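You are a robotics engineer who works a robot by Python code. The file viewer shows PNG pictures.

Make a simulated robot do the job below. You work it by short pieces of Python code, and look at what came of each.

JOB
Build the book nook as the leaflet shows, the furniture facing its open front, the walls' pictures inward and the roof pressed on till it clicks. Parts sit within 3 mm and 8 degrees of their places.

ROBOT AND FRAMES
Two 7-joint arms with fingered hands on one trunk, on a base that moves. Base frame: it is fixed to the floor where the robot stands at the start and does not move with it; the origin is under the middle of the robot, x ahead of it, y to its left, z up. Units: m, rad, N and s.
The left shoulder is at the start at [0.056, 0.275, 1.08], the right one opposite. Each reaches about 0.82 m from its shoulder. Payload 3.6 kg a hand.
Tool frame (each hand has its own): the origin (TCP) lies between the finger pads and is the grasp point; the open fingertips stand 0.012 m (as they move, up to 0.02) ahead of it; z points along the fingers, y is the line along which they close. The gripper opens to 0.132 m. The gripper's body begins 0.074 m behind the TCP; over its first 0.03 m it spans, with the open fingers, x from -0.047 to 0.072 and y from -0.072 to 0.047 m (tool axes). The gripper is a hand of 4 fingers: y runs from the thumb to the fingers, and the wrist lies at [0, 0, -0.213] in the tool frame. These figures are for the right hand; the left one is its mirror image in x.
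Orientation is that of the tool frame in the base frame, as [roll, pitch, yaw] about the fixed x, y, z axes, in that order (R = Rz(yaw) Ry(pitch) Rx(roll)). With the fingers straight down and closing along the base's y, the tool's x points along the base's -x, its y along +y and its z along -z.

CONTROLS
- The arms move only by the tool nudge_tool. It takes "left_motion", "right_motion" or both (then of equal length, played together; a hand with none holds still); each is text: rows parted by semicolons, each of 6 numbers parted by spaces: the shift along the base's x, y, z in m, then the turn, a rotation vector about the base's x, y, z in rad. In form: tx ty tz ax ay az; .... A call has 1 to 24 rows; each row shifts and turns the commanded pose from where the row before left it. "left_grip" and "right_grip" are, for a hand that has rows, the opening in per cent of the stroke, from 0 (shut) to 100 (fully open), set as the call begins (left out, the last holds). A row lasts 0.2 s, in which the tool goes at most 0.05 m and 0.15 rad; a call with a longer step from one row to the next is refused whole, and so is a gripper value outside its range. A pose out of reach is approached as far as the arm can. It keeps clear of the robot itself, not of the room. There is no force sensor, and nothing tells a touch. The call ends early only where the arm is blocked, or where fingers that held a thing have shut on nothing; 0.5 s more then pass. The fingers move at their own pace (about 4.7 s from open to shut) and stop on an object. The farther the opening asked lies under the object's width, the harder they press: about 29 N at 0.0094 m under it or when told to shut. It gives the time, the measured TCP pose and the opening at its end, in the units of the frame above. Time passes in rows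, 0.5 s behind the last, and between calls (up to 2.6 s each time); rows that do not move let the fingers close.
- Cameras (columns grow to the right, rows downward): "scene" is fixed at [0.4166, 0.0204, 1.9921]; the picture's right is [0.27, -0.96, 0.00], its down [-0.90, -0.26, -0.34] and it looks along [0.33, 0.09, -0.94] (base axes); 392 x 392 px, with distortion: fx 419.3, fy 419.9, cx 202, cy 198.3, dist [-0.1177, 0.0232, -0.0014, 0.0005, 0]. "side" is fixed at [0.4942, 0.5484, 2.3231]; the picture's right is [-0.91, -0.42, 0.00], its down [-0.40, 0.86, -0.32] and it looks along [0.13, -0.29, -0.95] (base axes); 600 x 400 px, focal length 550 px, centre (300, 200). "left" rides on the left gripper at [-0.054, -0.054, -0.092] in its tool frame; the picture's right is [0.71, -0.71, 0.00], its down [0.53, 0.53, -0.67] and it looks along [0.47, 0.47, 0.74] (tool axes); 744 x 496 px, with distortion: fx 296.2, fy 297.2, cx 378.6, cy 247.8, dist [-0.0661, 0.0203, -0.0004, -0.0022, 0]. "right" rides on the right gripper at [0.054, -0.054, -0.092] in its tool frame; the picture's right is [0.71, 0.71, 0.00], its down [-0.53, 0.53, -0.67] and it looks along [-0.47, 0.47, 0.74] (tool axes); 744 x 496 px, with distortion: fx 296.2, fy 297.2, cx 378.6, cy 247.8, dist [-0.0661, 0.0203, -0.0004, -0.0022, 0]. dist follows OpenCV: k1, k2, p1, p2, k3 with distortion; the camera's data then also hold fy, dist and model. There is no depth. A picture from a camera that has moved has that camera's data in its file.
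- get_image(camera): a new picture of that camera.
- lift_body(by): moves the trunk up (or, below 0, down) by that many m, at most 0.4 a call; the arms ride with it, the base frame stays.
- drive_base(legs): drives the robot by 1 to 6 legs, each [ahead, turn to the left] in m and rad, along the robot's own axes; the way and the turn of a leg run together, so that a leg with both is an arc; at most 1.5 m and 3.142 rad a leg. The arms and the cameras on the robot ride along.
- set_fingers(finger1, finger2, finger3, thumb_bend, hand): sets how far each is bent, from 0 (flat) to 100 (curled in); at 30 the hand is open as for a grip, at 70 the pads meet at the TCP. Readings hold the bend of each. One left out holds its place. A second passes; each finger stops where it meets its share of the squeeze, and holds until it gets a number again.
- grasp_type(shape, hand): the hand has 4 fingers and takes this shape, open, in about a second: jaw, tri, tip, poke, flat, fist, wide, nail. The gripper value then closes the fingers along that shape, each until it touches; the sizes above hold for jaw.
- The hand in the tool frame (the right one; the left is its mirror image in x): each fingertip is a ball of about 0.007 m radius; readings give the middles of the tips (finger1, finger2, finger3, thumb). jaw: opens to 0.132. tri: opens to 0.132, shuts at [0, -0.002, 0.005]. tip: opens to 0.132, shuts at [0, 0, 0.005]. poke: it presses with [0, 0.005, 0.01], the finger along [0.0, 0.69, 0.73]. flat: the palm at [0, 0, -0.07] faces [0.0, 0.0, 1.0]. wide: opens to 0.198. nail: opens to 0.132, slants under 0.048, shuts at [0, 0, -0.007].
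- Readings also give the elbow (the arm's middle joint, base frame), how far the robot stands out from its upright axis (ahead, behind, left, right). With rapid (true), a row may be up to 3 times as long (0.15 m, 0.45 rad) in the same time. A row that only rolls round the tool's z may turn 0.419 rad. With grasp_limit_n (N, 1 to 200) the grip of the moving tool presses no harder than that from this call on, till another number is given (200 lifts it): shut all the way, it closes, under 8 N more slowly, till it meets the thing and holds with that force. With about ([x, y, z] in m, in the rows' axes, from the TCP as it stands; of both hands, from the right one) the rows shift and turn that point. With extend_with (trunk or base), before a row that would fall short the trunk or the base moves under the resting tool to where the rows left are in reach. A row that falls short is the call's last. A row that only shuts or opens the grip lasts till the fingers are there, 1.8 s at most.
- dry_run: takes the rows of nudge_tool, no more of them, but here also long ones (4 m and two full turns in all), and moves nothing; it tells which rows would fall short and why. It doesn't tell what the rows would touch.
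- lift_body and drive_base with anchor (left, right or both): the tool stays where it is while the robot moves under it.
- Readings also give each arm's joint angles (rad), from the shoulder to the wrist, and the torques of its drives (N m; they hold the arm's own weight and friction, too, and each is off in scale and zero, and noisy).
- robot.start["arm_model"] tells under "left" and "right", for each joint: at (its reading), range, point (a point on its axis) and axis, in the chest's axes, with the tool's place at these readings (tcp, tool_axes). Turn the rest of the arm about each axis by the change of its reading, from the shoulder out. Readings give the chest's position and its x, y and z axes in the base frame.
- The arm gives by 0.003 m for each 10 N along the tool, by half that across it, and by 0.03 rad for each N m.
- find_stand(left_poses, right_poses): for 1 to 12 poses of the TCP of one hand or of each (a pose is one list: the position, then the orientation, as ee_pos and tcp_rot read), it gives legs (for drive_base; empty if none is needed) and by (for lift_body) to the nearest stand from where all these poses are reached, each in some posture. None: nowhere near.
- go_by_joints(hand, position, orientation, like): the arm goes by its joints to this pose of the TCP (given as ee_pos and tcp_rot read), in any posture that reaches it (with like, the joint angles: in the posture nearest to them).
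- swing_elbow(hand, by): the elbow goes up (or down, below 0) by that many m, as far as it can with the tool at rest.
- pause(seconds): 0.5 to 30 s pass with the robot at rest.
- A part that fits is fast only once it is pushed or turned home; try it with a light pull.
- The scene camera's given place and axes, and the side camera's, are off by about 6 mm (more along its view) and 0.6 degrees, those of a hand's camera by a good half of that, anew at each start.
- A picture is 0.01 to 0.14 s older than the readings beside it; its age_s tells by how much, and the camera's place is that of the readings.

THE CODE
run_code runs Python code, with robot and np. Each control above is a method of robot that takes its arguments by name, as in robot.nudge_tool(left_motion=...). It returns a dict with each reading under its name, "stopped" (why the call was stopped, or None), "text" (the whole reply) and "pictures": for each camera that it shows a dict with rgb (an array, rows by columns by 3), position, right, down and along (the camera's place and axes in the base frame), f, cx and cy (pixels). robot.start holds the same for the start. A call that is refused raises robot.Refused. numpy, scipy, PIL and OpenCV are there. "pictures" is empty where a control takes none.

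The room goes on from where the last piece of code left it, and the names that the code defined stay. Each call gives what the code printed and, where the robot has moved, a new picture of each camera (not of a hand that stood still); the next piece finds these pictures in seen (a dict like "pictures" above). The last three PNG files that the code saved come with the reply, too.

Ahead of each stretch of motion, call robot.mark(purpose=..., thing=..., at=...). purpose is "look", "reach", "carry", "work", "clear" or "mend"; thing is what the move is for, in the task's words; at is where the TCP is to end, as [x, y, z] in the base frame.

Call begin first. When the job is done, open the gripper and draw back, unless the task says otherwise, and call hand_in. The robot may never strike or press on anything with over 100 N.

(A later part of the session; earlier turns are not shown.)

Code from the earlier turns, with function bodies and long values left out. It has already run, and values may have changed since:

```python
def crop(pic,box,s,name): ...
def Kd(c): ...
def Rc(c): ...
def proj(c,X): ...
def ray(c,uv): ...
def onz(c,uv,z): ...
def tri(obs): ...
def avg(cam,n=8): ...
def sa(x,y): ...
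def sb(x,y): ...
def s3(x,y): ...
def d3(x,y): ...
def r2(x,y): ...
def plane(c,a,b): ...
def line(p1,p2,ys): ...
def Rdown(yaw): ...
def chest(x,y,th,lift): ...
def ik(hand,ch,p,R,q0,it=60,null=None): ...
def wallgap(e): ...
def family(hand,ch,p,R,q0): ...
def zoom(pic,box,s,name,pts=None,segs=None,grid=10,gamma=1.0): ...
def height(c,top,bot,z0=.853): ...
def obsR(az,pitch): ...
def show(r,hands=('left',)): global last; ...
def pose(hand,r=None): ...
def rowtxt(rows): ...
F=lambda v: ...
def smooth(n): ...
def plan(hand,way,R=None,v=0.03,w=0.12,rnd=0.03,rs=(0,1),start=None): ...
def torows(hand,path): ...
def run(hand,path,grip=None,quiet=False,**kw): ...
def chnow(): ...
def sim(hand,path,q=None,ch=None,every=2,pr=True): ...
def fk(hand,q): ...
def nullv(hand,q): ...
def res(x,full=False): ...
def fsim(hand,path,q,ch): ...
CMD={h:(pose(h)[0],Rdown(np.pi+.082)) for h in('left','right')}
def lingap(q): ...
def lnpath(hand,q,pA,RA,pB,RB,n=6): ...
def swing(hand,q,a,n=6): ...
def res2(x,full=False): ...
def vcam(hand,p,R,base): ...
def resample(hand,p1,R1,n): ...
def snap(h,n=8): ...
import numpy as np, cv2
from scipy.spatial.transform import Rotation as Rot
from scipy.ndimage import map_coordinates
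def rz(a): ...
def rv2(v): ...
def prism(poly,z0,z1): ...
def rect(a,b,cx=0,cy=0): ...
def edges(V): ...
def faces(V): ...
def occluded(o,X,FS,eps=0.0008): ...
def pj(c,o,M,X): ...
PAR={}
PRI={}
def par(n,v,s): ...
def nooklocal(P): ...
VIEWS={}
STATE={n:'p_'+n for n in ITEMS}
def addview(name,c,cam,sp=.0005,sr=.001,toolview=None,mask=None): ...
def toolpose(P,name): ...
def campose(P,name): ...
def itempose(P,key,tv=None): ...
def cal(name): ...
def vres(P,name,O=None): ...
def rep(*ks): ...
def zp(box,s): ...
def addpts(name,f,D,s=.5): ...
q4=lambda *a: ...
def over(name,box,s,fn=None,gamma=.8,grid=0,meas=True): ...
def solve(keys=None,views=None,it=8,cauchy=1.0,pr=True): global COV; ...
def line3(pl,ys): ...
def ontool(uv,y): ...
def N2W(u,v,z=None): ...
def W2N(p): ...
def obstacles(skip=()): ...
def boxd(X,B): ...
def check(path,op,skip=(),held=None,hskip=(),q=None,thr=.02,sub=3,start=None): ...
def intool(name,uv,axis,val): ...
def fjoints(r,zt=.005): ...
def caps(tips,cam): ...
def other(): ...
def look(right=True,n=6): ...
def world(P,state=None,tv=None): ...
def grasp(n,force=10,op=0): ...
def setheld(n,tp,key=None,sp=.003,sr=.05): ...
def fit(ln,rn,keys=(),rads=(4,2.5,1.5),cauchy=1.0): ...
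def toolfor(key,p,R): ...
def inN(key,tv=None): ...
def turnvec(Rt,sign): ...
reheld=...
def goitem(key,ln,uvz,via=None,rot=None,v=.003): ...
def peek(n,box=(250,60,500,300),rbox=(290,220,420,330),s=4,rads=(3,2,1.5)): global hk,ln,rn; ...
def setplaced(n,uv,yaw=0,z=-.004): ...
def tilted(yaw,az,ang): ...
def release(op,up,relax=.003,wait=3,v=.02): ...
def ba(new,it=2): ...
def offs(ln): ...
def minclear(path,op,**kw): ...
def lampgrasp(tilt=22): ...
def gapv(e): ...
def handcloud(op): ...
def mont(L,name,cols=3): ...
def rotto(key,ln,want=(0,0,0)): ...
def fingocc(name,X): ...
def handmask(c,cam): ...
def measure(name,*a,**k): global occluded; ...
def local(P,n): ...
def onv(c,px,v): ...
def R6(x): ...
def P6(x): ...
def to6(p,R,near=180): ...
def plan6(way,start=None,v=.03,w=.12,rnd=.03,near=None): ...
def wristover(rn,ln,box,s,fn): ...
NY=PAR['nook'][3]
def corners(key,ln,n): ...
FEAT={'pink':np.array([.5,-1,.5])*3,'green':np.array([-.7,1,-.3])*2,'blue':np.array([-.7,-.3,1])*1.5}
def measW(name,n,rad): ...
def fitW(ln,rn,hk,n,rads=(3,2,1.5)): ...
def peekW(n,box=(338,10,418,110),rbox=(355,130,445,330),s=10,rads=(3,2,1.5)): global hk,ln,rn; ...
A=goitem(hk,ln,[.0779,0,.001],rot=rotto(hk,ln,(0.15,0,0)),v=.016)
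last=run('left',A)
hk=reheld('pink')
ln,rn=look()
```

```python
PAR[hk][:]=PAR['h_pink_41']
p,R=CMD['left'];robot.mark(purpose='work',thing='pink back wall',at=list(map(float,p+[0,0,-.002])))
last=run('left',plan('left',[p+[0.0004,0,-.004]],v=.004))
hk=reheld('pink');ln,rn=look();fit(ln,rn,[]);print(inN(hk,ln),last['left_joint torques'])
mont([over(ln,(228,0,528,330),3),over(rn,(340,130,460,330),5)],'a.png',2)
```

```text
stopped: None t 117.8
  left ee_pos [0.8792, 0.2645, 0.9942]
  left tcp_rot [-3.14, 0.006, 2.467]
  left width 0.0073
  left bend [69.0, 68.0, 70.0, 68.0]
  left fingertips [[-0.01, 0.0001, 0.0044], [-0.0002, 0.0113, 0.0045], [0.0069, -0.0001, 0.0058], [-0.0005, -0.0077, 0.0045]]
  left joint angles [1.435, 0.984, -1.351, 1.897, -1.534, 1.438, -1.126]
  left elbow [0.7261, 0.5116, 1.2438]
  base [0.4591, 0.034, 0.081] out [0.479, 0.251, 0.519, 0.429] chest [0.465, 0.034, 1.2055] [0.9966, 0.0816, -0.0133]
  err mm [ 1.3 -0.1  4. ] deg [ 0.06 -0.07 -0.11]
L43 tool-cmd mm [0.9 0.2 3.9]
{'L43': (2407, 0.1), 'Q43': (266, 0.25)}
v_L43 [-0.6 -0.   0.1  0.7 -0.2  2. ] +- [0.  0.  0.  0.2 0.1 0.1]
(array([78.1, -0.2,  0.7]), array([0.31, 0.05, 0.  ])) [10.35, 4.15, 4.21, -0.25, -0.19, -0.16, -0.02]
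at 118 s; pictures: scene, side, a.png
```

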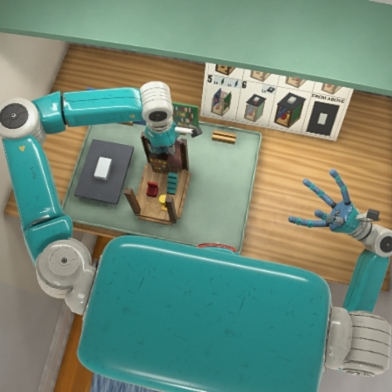

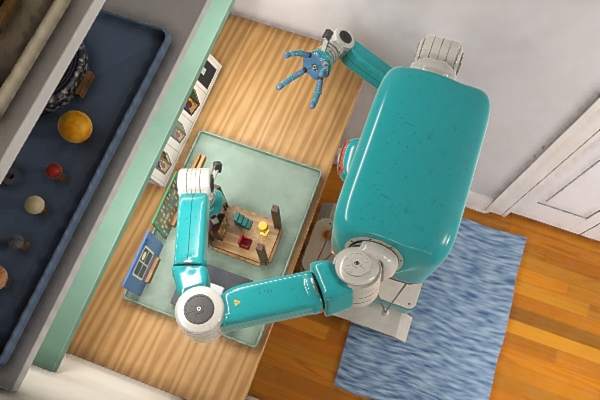

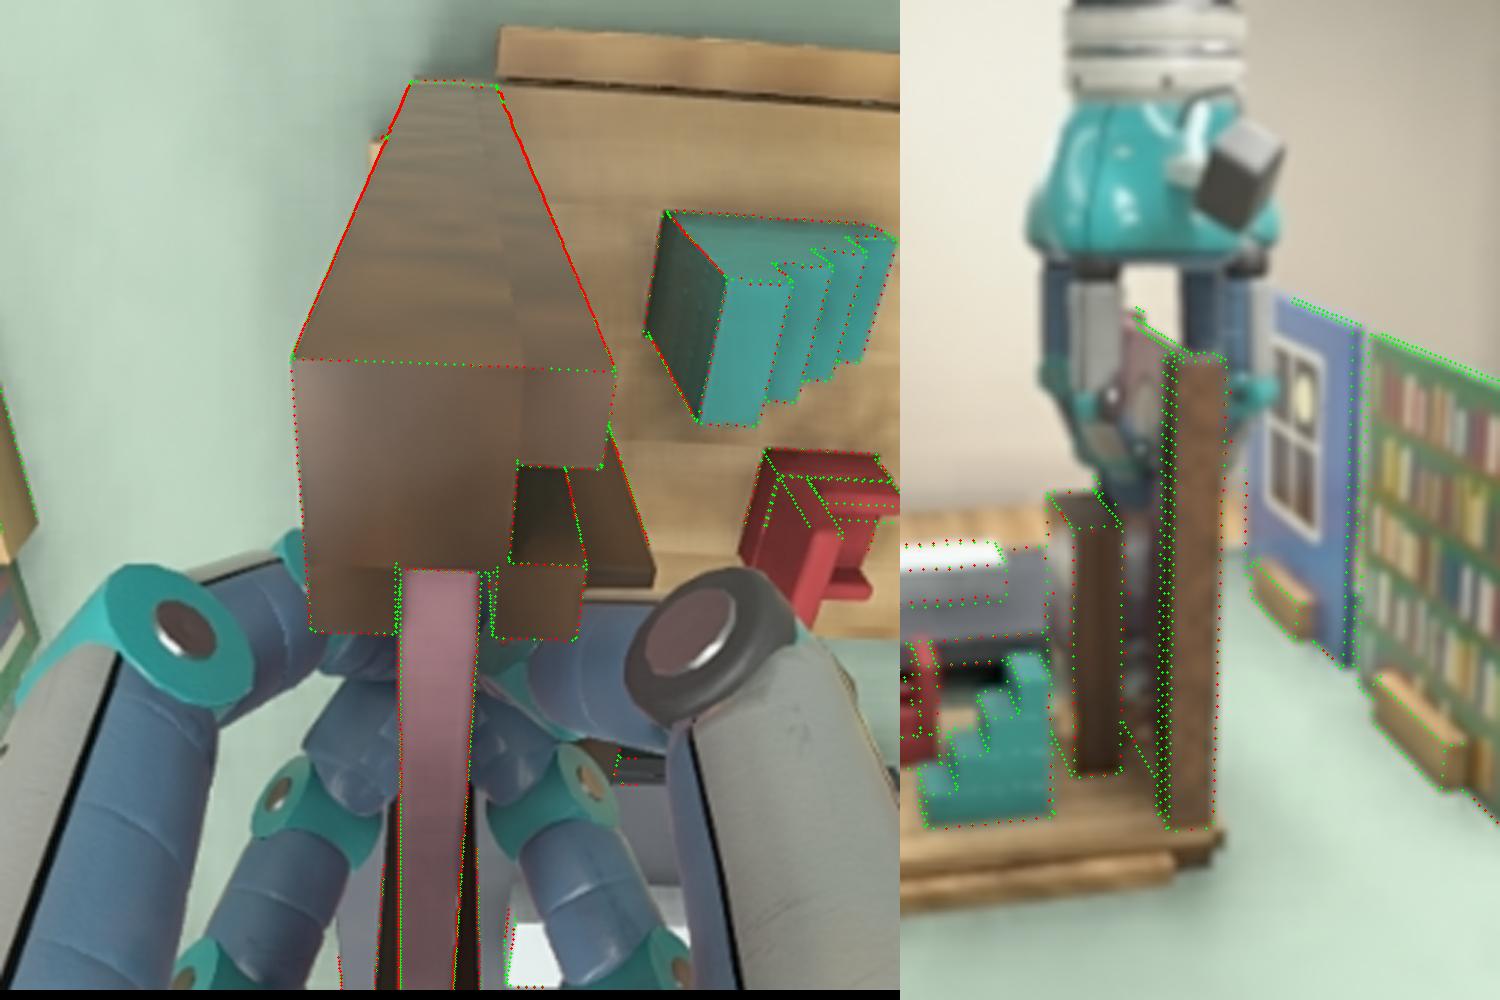

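```python
setplaced('pink',[.0779,0],0,0.0005)
p,R=CMD['left'];s=(p+[0,0,.004],R);x0=to6(*s,135);wg=W2N(itempose(PAR,'p_green')[0]);print(x0,wg)
way=[np.r_[x0[:2],1.085,x0[3:]],[.125,.005,1.095,190,-18,0],[wg[0]-.006,wg[1],1.062,225,-31,0],[wg[0]-.004,wg[1],1.030,225,-27,0]]
A=[s]*3+plan6(way,start=s,rnd=[.02,.05,.015],v=.028,w=.14);q1=check(A,.066,thr=.025);check(A[:8],.02,thr=.012)
B=plan6([[wg[0]+.0005,wg[1],.996,225,-17,0],[wg[0]-.0004,wg[1],.9795,225,0,0]],start=A[-1],rnd=.02,v=.02,w=.11);q2=check(B,.066,thr=.03,start=A[-1],q=q1)
setheld('green',B[-1]);PAR['h_green'][[0,1,5]]=0;PAR['h_green'][3]=-.1106
L=plan('left',[B[-1][0]+[0,0,.0255]],start=B[-1],v=.012);q3=check(L,.008,thr=.03,start=B[-1],q=q2,held=('green','h_green'))
way2=[[.165,.008,1.008,225,-8,0],[.12,0,1.03,220,-22,0],[.10,-.02,1.18,185,-22,0],[0,-.051,1.175,135,0,0],[0,-.051,1.159,135,0,0]]
C=plan6(way2,start=L[-1],rnd=[.02,.04,.04,.012],v=.026)
check(C,.008,thr=.03,start=L[-1],q=q3,held=('green','h_green'))
STATE['green']='p_green'
```

```text
[  0.0769  -0.0003   0.9942 136.8661  -0.1118   0.3537] [ 0.2     0.0101 -0.0157]
21 rows; q end [ 1.46  0.98 -1.35  1.8  -1.94  1.27  0.42] max|q| [1.61 1.07 1.35 1.93 1.95 1.57 1.14] elbow [0.726 0.507 1.249]
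    [('finger', 'case', 0.9, 0), ('finger', 'green', 12.9, 19), ('finger', 'BL', 15.6, 0), ('finger', 'pink', 16.5, 0), ('finger', 'BR', 16.9, 0), ('wrist', 'shelf', 20.0, 6), ('body', 'BL', 22.0, 0), ('body', 'pink', 22.4, 0), ('body', 'BR', 22.6, 0)]
8 rows; q end [ 1.59  1.03 -1.27  1.88 -1.4   1.56 -1.01] max|q| [1.59 1.03 1.35 1.89 1.53 1.57 1.14] elbow [0.717 0.509 1.29 ]
    [('finger', 'pink', 0.7, 0), ('finger', 'case', 1.1, 0)]
6 rows; q end [ 1.45  0.74 -1.36  1.26 -1.53  1.46  0.01] max|q| [1.45 0.96 1.36 1.76 1.9  1.46 0.38] elbow [0.764 0.45  1.223]
    [('finger', 'green', 12.4, 1), ('wrist', 'shelf', 22.5, 0), ('wrist', 'strip', 24.4, 2), ('body', 'green', 26.8, 5)]
4 rows; q end [ 1.48  0.76 -1.34  1.26 -1.5   1.5   0.01] max|q| [1.48 0.76 1.36 1.26 1.52 1.5  0.01] elbow [0.763 0.451 1.235]
    [('HELD', 'holder_green', -8.7, 1), ('HELD', 'table', 3.1, 0), ('forearm', 'strip', 12.1, 3), ('forearm', 'shelf', 17.8, 3), ('HELD', 'blue', 17.9, 0), ('wrist', 'strip', 18.0, 3), ('wrist', 'shelf', 25.0, 3)]
19 rows; q end [ 1.74  0.98 -1.14  2.02 -1.17  1.68 -0.9 ] max|q| [1.79 1.07 1.36 2.05 1.8  1.7  0.9 ] elbow [0.724 0.483 1.33 ]
    [('camera', 'shelf', 1.3, 8), ('finger', 'pink', 2.6, 3), ('HELD', 'FR', 5.2, 18), ('HELD', 'BR', 5.2, 18), ('finger', 'BL', 6.5, 3), ('HELD', 'pink', 7.0, 18), ('HELD', 'holder_green', 7.4, 0), ('finger', 'BR', 10.0, 3), ('forearm', 'strip', 12.4, 0), ('wrist', 'strip', 12.7, 1), ('wrist', 'shelf', 16.0, 2), ('camera', 'strip', 16.9, 8), ('forearm', 'shelf', 17.5, 0), ('HELD', 'blue', 18.1, 0), ('HELD', 'table', 27.4, 0)]
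at 118 s; pictures: none, as the robot has not moved
```

```python
robot.mark(purpose='clear',thing='pink back wall',at=list(map(float,P6([x0[0],x0[1],1.06]))))
s=(p+[0,0,.0045],R)
U=[s]*3+plan('left',[[p[0],p[1],1.058]],start=s,v=.025)
last=run('left',U,grip=50)
ln,rn=look();fit(ln,rn,['n_pink']);print(inN('n_pink'))
mont([over(ln,(228,0,528,330),3),over(rn,(340,130,460,330),5)],'a.png',2)
```

```text
stopped: None t 119.8
  left ee_pos [0.8777, 0.2649, 1.0577]
  left tcp_rot [-3.138, 0.006, 2.469]
  left width 0.0663
  left bend [50.0, 50.0, 50.0, 50.0]
  left fingertips [[-0.0402, -0.0002, 0.0052], [0.0001, 0.0397, 0.0051], [0.0399, 0.0008, 0.0046], [0.0001, -0.0394, 0.005]]
  left joint angles [1.548, 1.025, -1.3, 1.89, -1.403, 1.529, -1.141]
  left elbow [0.7187, 0.5109, 1.2783]
  base [0.4591, 0.034, 0.081] out [0.487, 0.25, 0.518, 0.429] chest [0.4658, 0.0336, 1.2046] [0.9966, 0.0816, -0.014]
  err mm [-0.2  0.3 -0.3] deg [-0.03 -0.    0.  ]
L44 tool-cmd mm [-0.2  1.  -0.1]
{'L44': (1797, 0.13), 'Q44': (291, 0.25)}
v_L44 [ 0.  -0.4  0.4  0.3 -0.9  0. ] +- [0.  0.  0.  0.2 0.2 0.2]
n_pink [77.1 -0.5 -1.2  2.7 21.   3.4] +- [ 0.9  1.7  2.   1.4 18.6  5.9]
(array([77.1, -0.5,  2.7]), array([ 1.21,  0.2 , -0.07]))
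at 120 s; pictures: scene, left, side, a.png
```

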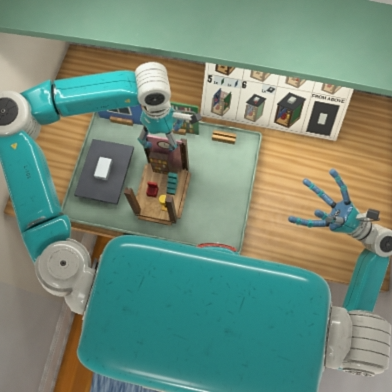

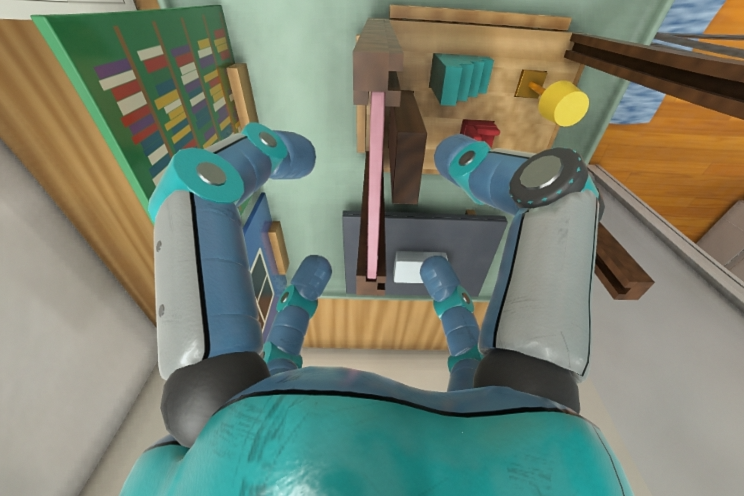

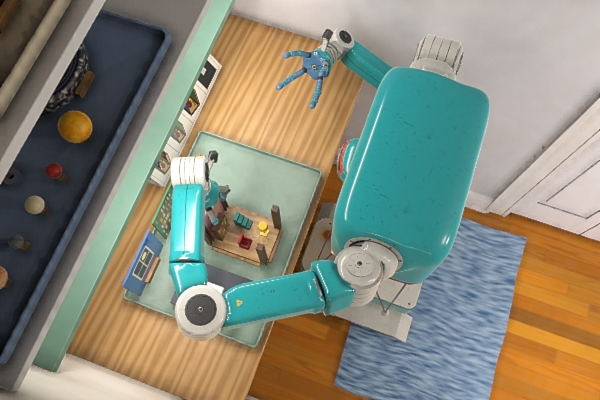

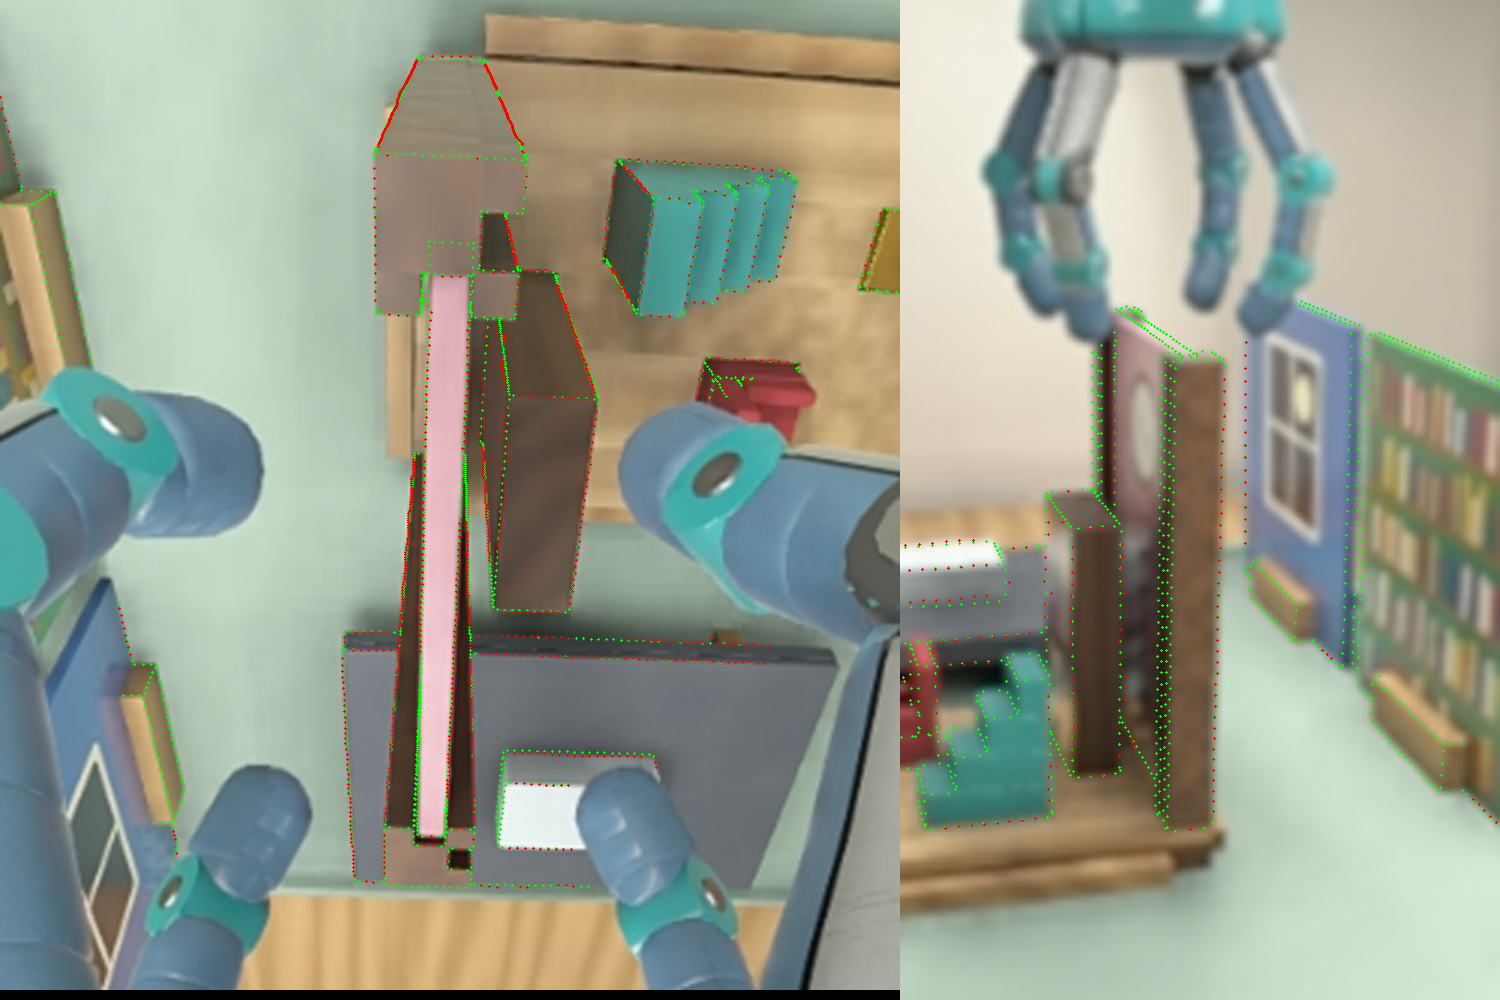

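```python
par('n_pink',[.0777,0,0,.0005,0,0],np.array([.0003,.0003,.005,.001,.003,.003]))
def clouds(op,held=None):
    G=handcloud(op);G['wrist']=np.array([[0,0,-.213,.037]]+[[.02*np.cos(a),.02*np.sin(a),-.213+z,.024] for a in np.arange(8)*np.pi/4 for z in(-.013,.013)])
    if held:
        p_,R_=itempose(PAR,held[1],(np.zeros(3),np.eye(3)));L=[]
        for V in local(PAR,held[0]).values():
            lo,hi=V.min(0),V.max(0);ax=[np.linspace(a,b,max(2,int((b-a)/.012)+1)) for a,b in zip(lo,hi)]
            L+=[np.r_[R_@[x,y,z]+p_,0] for x in ax[0] for y in ax[1] for z in ax[2]]
        G['HELD']=np.array(L)
    return np.vstack(list(G.values()))
def pathclear(path,start,X,B):
    out=[];prev=start
    for p,R in path:
        Rm=Rot.from_matrix(R+prev[1]).as_matrix();W=np.vstack([np.c_[X[:,:3]@R_.T+p_,X[:,3]] for p_,R_ in(((p+prev[0])/2,Rm),(p,R))])
        out.append(min(boxd(W,b) for b in B));prev=(p,R)
    return np.array(out)
def optway(way,free,start,X,names,rnd,v=.026,w=.13,want=.018,it=250,tail=3,seed=0,sig=(.008,.008,.008,8,3,0)):
    import time;t0=time.time()
    O=obstacles();B=[O[k] for k in names if k in O];rg=np.random.default_rng(seed);way=[np.array(x,float) for x in way]
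    def cost(W):
        P=plan6(W,start=start,rnd=rnd,v=v,w=w);c=pathclear(P,start,X,B);c=c[:-tail] if tail else c
        A=np.array([to6(*start,near=W[0][3])]+W);D=np.diff(A,axis=0)
        return 3e3*(np.maximum(want-c,0)**2).sum()+np.linalg.norm(D*[1,1,1,.0015,.003,.003],axis=1).sum()
    best=cost(way)
    for i in range(it):
        W=[x.copy() for x in way];j=rg.choice(free);W[j]+=rg.normal(size=6)*sig*(rg.random(6)<.6);c=cost(W)
        if c<best: best,way=c,W
        if time.time()-t0>25: break
    print(i,best,[x.round(3).tolist() for x in way]);return way
STATE['green']='h_green';Xg=clouds(.008,('green','h_green'))
way2=[[.165,.008,1.007,225,-5,0],[.135,0,1.04,215,-25,0],[.10,-.02,1.18,175,-25,0],[0,-.051,1.175,135,0,0],[0,-.051,1.159,135,0,0]]
wayG=optway(way2,[0,1,2],L[-1],Xg,['shelf','strip','BL','BR','FR','pink','blue'],[.02,.04,.04,.012])
C=plan6(wayG,start=L[-1],rnd=[.02,.04,.04,.012],v=.026,w=.13)
check(C,.008,thr=.03,start=L[-1],q=q3,held=('green','h_green'))
STATE['green']='p_green'
```

```text
249 0.4273260157011023 [[0.188, 0.004, 1.0, 219.944, -11.498, 0.0], [0.135, -0.014, 1.061, 202.585, -26.387, 0.0], [0.08, -0.036, 1.179, 188.595, -27.39, 0.0], [0.0, -0.051, 1.175, 135.0, 0.0, 0.0], [0.0, -0.051, 1.159, 135.0, 0.0, 0.0]]
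20 rows; q end [ 1.74  0.98 -1.14  2.02 -1.17  1.68 -0.9 ] max|q| [1.81 1.06 1.36 2.11 1.84 1.7  0.9 ] elbow [0.724 0.483 1.329]
    [('HELD', 'holder_green', 4.4, 1), ('HELD', 'FR', 5.2, 19), ('HELD', 'BR', 5.2, 19), ('HELD', 'pink', 6.9, 19), ('forearm', 'strip', 13.0, 0), ('wrist', 'shelf', 14.6, 3), ('wrist', 'strip', 15.3, 2), ('camera', 'shelf', 17.6, 8), ('HELD', 'blue', 18.3, 0), ('forearm', 'shelf', 18.3, 0), ('finger', 'BR', 19.6, 4), ('finger', 'pink', 20.4, 4), ('HELD', 'table', 24.1, 1)]
at 120 s; pictures: none, as the robot has not moved
```

```python
x0=to6(*CMD['left'],135)
way=[[x0[0]+.004,x0[1],1.083,142,-3,0],[.135,.005,1.092,195,-22,0],[wg[0]-.006,wg[1],1.062,225,-31,0],[wg[0]-.004,wg[1],1.030,225,-27,0]]
A=plan6(way,rnd=[.02,.05,.015],v=.028,w=.14);m=minclear(A,.066,thr=.03)
if m>10:
    robot.mark(purpose='reach',thing='green side wall',at=list(map(float,P6([wg[0],wg[1],.98]))))
    last=run('left',A)
    ln,rn=look();fit(ln,rn,[])
    mont([over(ln,(100,0,660,400),2),over(rn,(372,0,652,320),3)],'a.png',2)
```

```text
15 rows; q end [ 1.46  0.98 -1.35  1.8  -1.94  1.27  0.42] max|q| [1.61 1.07 1.35 1.95 1.95 1.54 1.1 ] elbow [0.727 0.507 1.249]
    [('finger', 'green', 12.9, 13), ('finger', 'BL', 19.2, 0), ('finger', 'BR', 19.4, 0), ('finger', 'pink', 20.9, 0), ('wrist', 'shelf', 21.4, 0)]
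stopped: None t 123.2
  left ee_pos [0.9954, 0.2849, 1.0294]
  left tcp_rot [-2.796, 0.326, -2.218]
  left width 0.0663
  left bend [50.0, 50.0, 50.0, 50.0]
  left fingertips [[-0.0402, -0.0002, 0.0052], [0.0001, 0.0397, 0.0051], [0.0399, 0.0008, 0.0046], [0.0001, -0.0394, 0.005]]
  left joint angles [1.449, 0.981, -1.335, 1.805, -1.946, 1.281, 0.415]
  left elbow [0.7276, 0.5076, 1.2499]
  base [0.4591, 0.034, 0.081] out [0.599, 0.25, 0.518, 0.429] chest [0.4673, 0.0344, 1.205] [0.9966, 0.0816, -0.0138]
  err mm [-0.4  0.4 -0.6] deg [-0.03  0.04  0.03]
L45 tool-cmd mm [-0.4  0.9 -1.2]
{'L45': (468, 0.14), 'Q45': (299, 0.25)}
v_L45 [ 0.5 -0.2  0.7  0.4  1.7  2.4] +- [0.1 0.1 0.2 0.8 0.4 0.3]
at 123 s; pictures: scene, left, side, a.png
```

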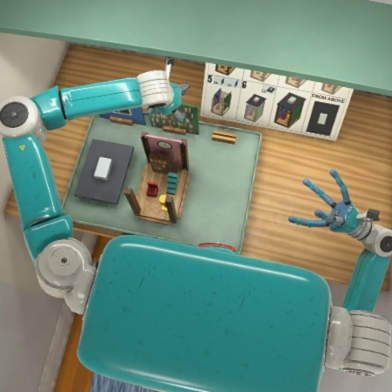

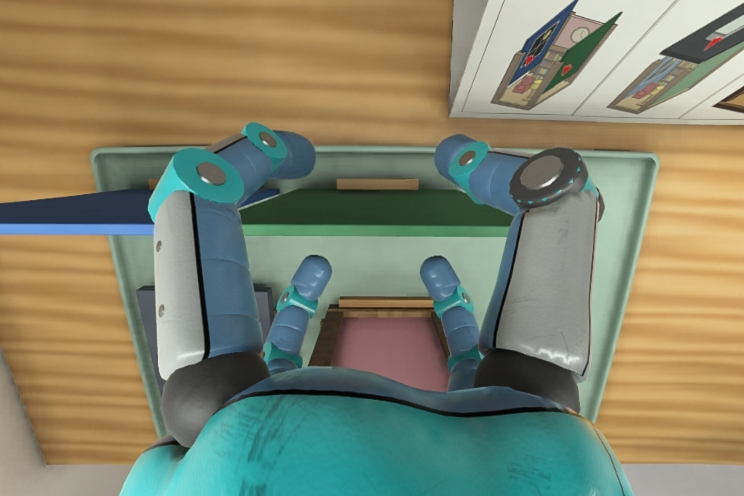

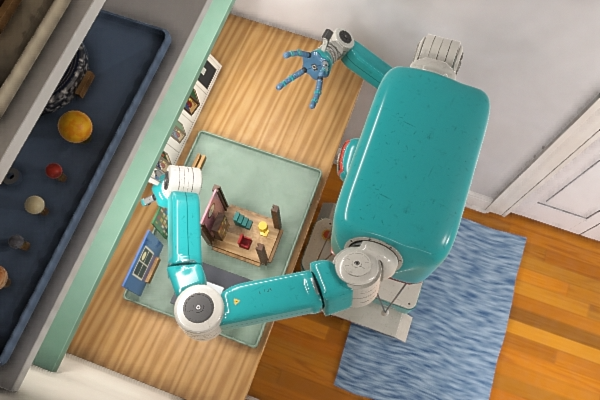

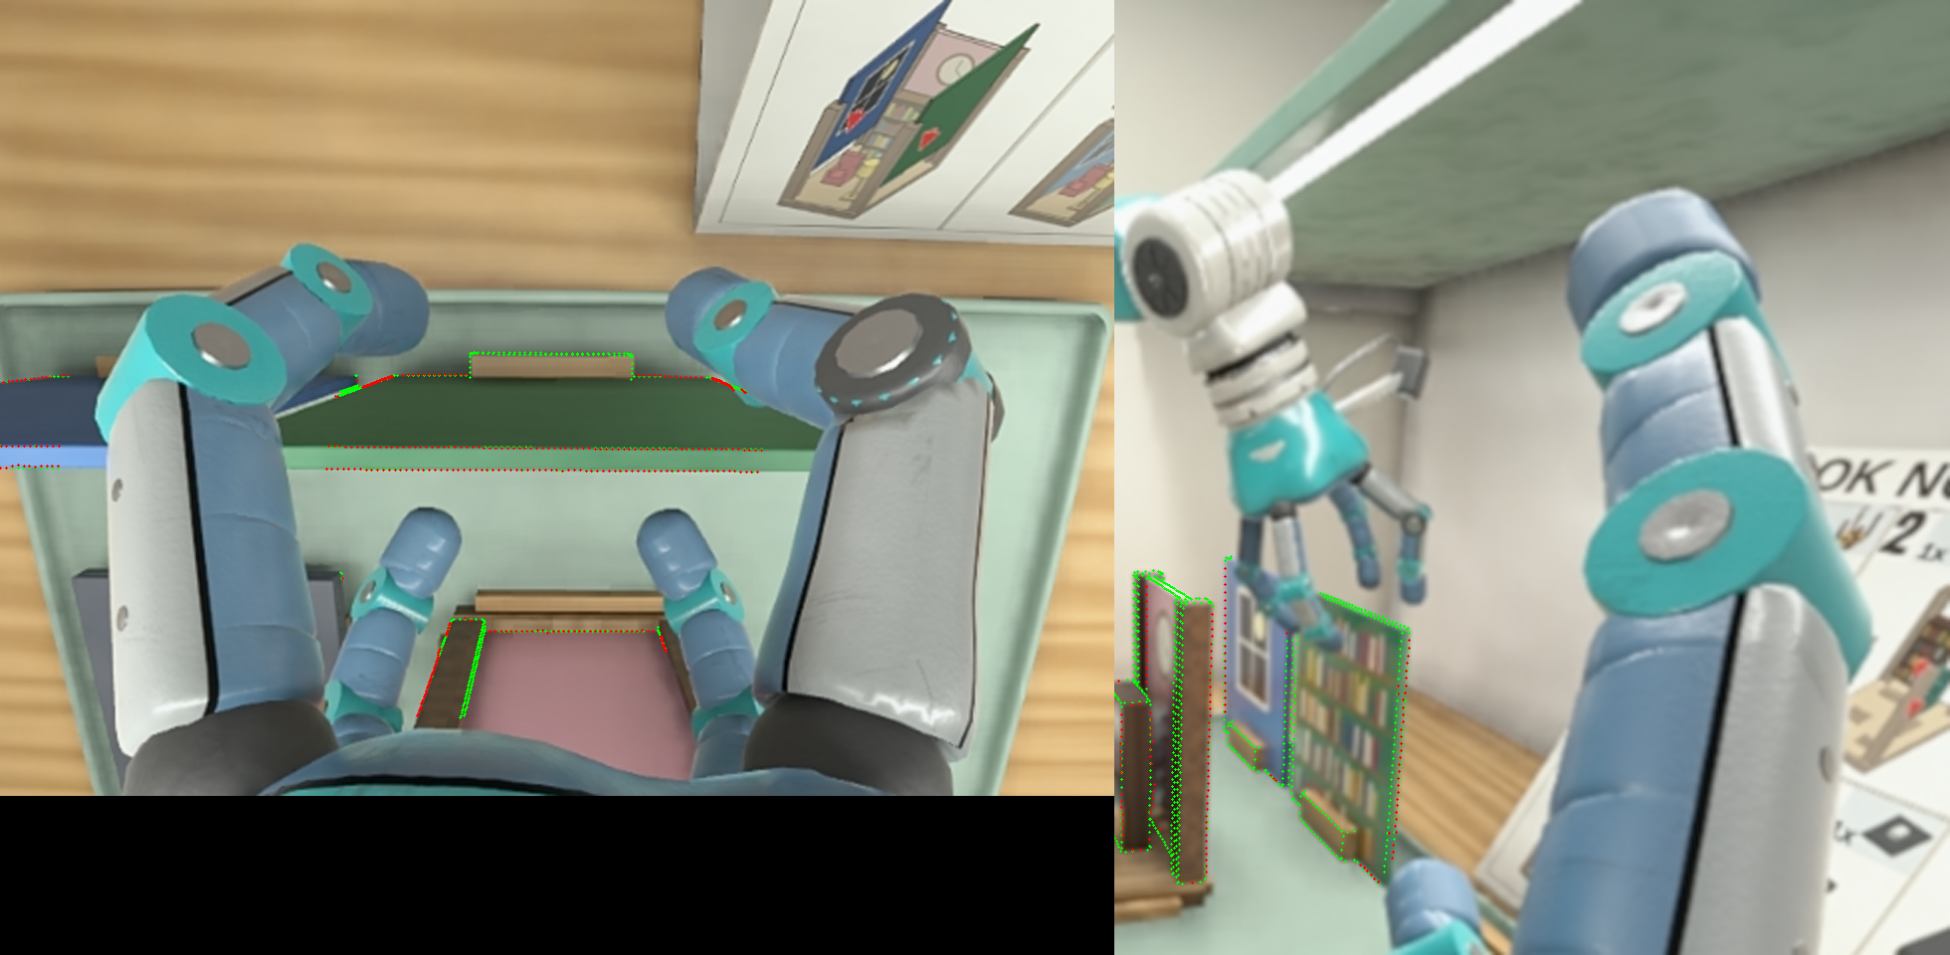

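```python
o=rz(NY).T@offs(ln);print(o)
way=[[wg[0]+.001,wg[1]-o[1],.996,225,-17,0],[wg[0]-.0002,wg[1]-o[1],.980,225,0,0]]
A=plan6(way,rnd=.02,v=.02,w=.11);check(A,.066,thr=.03)
last=run('left',A)
ln,rn=look();fit(ln,rn,[]);ba(['L45',ln]);rep('p_green','d_wall','nook');print(to6(*toolpose(PAR,ln)).round(4),inN('p_green'))
mont([over(ln,(100,0,660,400),2),over(rn,(372,0,652,320),3)],'a.png',2)
```

```text
[ 0.0002  0.0006 -0.0005]
6 rows; q end [ 1.44  0.75 -1.35  1.27 -1.54  1.47  0.02] max|q| [1.44 0.96 1.35 1.77 1.91 1.47 0.38] elbow [0.765 0.452 1.221]
    [('finger', 'green', 12.1, 1), ('wrist', 'shelf', 22.5, 0), ('wrist', 'strip', 24.2, 2), ('body', 'green', 27.3, 5)]
stopped: None t 124.8
  left ee_pos [1.0003, 0.285, 0.9802]
  left tcp_rot [-3.141, -0.001, -2.276]
  left width 0.0663
  left bend [50.0, 50.0, 50.0, 50.0]
  left fingertips [[-0.0402, -0.0002, 0.0052], [0.0001, 0.0397, 0.0051], [0.0399, 0.0008, 0.0046], [0.0001, -0.0394, 0.005]]
  left joint angles [1.436, 0.747, -1.332, 1.264, -1.541, 1.48, 0.01]
  left elbow [0.7636, 0.4518, 1.2203]
  base [0.4591, 0.034, 0.081] out [0.663, 0.25, 0.461, 0.429] chest [0.4674, 0.0346, 1.205] [0.9966, 0.0816, -0.0139]
  err mm [0.6 0.8 0.2] deg [-0.07  0.01 -0.  ]
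L46 tool-cmd mm [0.9 1.2 0.7]
{'L46': (237, 0.18), 'Q46': (307, 0.27)}
v_L46 [-0.3 -0.3 -0.6  1.3  0.  -0.1] +- [0.2 0.2 0.1 0.4 0.8 0.4]
{'S0': (346, 0.25), 'D0': (387, 0.22), 'L0': (97, 0.28), 'L1': (951, 0.16), 'R6': (600, 0.27), 'L2': (1093, 0.2), 'L3': (791, 0.21), 'L4': (1702, 0.09), 'Q4': (471, 0.27), 'L5': (1698, 0.08), 'L8': (2252, 0.07), 'L9': (1482, 0.14), 'L11': (1837, 0.12), 'L15': (1988, 0.1), 'L16': (309, 0.27), 'L19': (819, 0.14), 'L23': (1051, 0.14), 'L25': (270, 0.11), 'L35': (1128, 0.15), 'L34': (2284, 0.06), 'L36': (1039, 0.1), 'L45': (471, 0.1), 'L46': (240, 0.15)}
p_green [999.8 284.8  80.6   0.    0.  -28.4] +- [0.2 0.2 0.7 0.  0.  0.4]
d_wall [  4.8  93.7 146.8 158.5] +- [0.  0.1 0.2 0.1]
nook [801.3 258.7 882.9  80.1] +- [0.1 0.1 0.4 0.7]
[  0.2005   0.0104   0.9801 225.0122   0.0075   0.0418] (array([200. ,  10.2, -15.7]), array([ 0.  , -1.63,  0.03]))
at 125 s; pictures: scene, left, side, a.png
```

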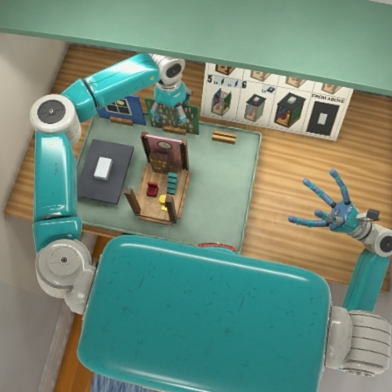

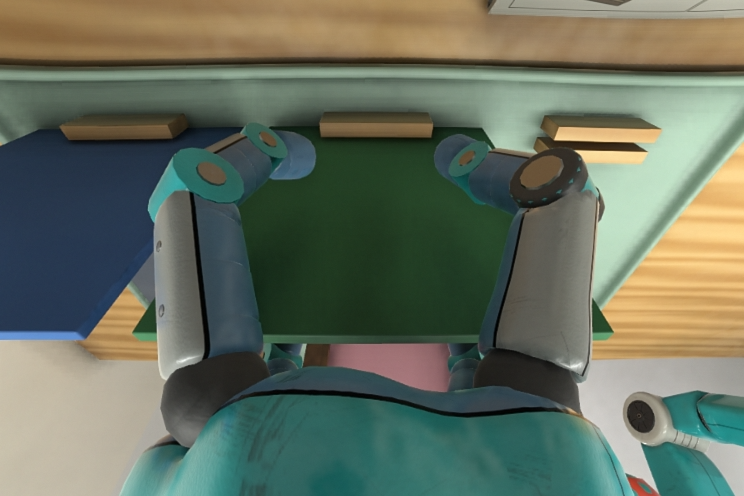

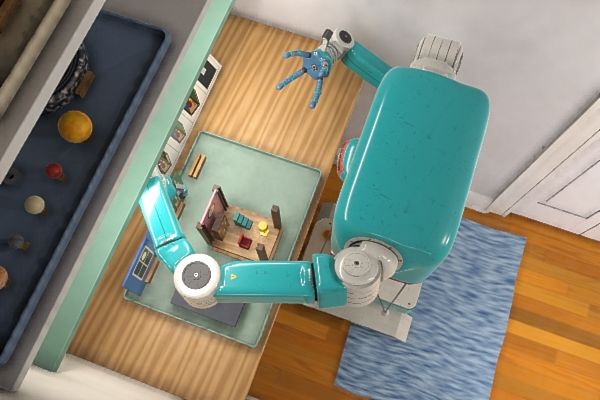

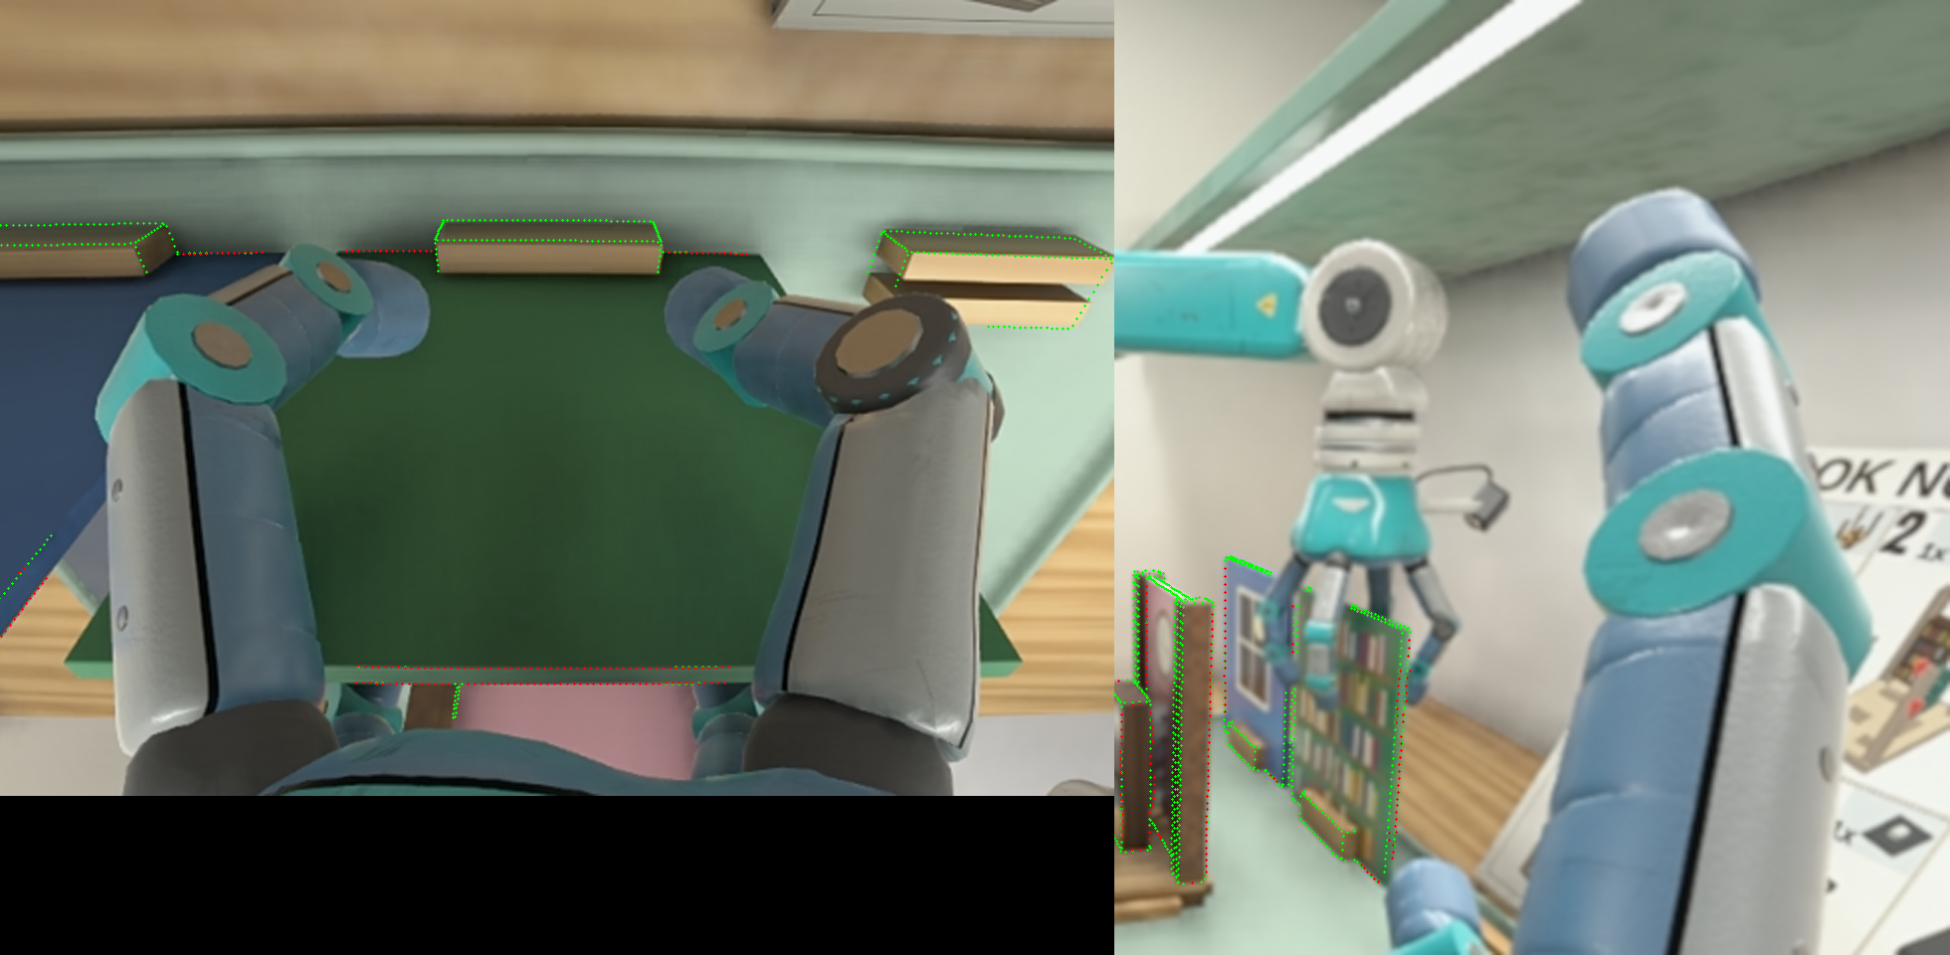

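```python
tp=toolpose(PAR,ln)
last=grasp('green',15)
setheld('green',tp);PAR['h_green'][5]=0;PRI['h_green'][0][5]=0
hk=reheld('green');ln,rn=look();fit(ln,rn,[hk],(12,6,3,1.5));print(inN(hk,ln))
if .004<last['left_width']<.012:
    p,R=CMD['left']
    robot.mark(purpose='carry',thing='green side wall',at=list(map(float,P6([0,-.051,.994]))))
    last=run('left',[(p,R)]+plan('left',[p+[0,0,.0255]],v=.012))
peek('green',(100,60,660,400),(400,100,530,300),2,rads=(8,4,2,1.5))
```

```text
stopped: None t 128.1
  left ee_pos [0.999, 0.2846, 0.9791]
  left tcp_rot [-3.14, 0.001, -2.276]
  left width 0.0064
  left bend [70.0, 68.0, 68.0, 69.0]
  left fingertips [[-0.0063, -0.0001, 0.0051], [-0.0004, 0.0105, 0.0049], [0.0109, -0.0003, 0.0035], [-0.0004, -0.0068, 0.0052]]
  left joint angles [1.435, 0.747, -1.333, 1.269, -1.543, 1.477, 0.014]
  left elbow [0.7629, 0.4526, 1.2192]
  base [0.4591, 0.034, 0.081] out [0.663, 0.25, 0.461, 0.429] chest [0.4675, 0.0346, 1.2049] [0.9966, 0.0816, -0.014]
L47 tool-cmd mm [-0.4  0.9 -0.5]
{'L47': (784, 0.09), 'Q47': (302, 0.25)}
v_L47 [ 0.9 -0.4  0.  -0.9  0.8  0.2] +- [0.1 0.1 0.1 0.6 0.5 0.5]
h_green_47 [   0.5   -0.1 2349.9 -111.4    1.2   -7.6] +- [0.1 0.1 1.3 0.  1.  0.7]
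(array([200. ,   9.6, -14.7]), array([ 0.  , -0.46, -0.36]))
stopped: None t 129.5
  left ee_pos [1.0001, 0.2859, 1.0076]
  left tcp_rot [3.136, 0.005, -2.275]
  left width 0.0064
  left bend [70.0, 68.0, 68.0, 68.0]
  left fingertips [[-0.0063, -0.0001, 0.0051], [-0.0004, 0.0105, 0.0049], [0.0109, -0.0003, 0.0035], [0.0003, -0.0069, 0.0043]]
  left joint angles [1.477, 0.759, -1.319, 1.269, -1.518, 1.525, 0.014]
  left elbow [0.7645, 0.4517, 1.2351]
  base [0.4591, 0.034, 0.081] out [0.663, 0.25, 0.46, 0.429] chest [0.4674, 0.0346, 1.2049] [0.9966, 0.0816, -0.014]
  err mm [0.4 1.7 2.1] deg [0.43 0.06 0.06]
L48 tool-cmd mm [0.5 1.2 1. ]
{'L48': (850, 0.1), 'Q48': (309, 0.22)}
v_L48 [ 0.3 -0.4 -0.5 -1.1  0.5  0.2] +- [0.1 0.1 0.1 0.7 0.5 0.5]
h_green_48 [   0.2   -0.2 2349.2 -111.4    4.   -10. ] +- [0.1 0.1 1.3 0.  0.9 0.7]
in nook [200.2  10.9  11.7] [ 0.57 -0.49 -0.38]
torques [16.38, 5.0, 6.36, 0.32, 0.06, 0.01, 0.07]
at 130 s; pictures: scene, left, side, a.png
```

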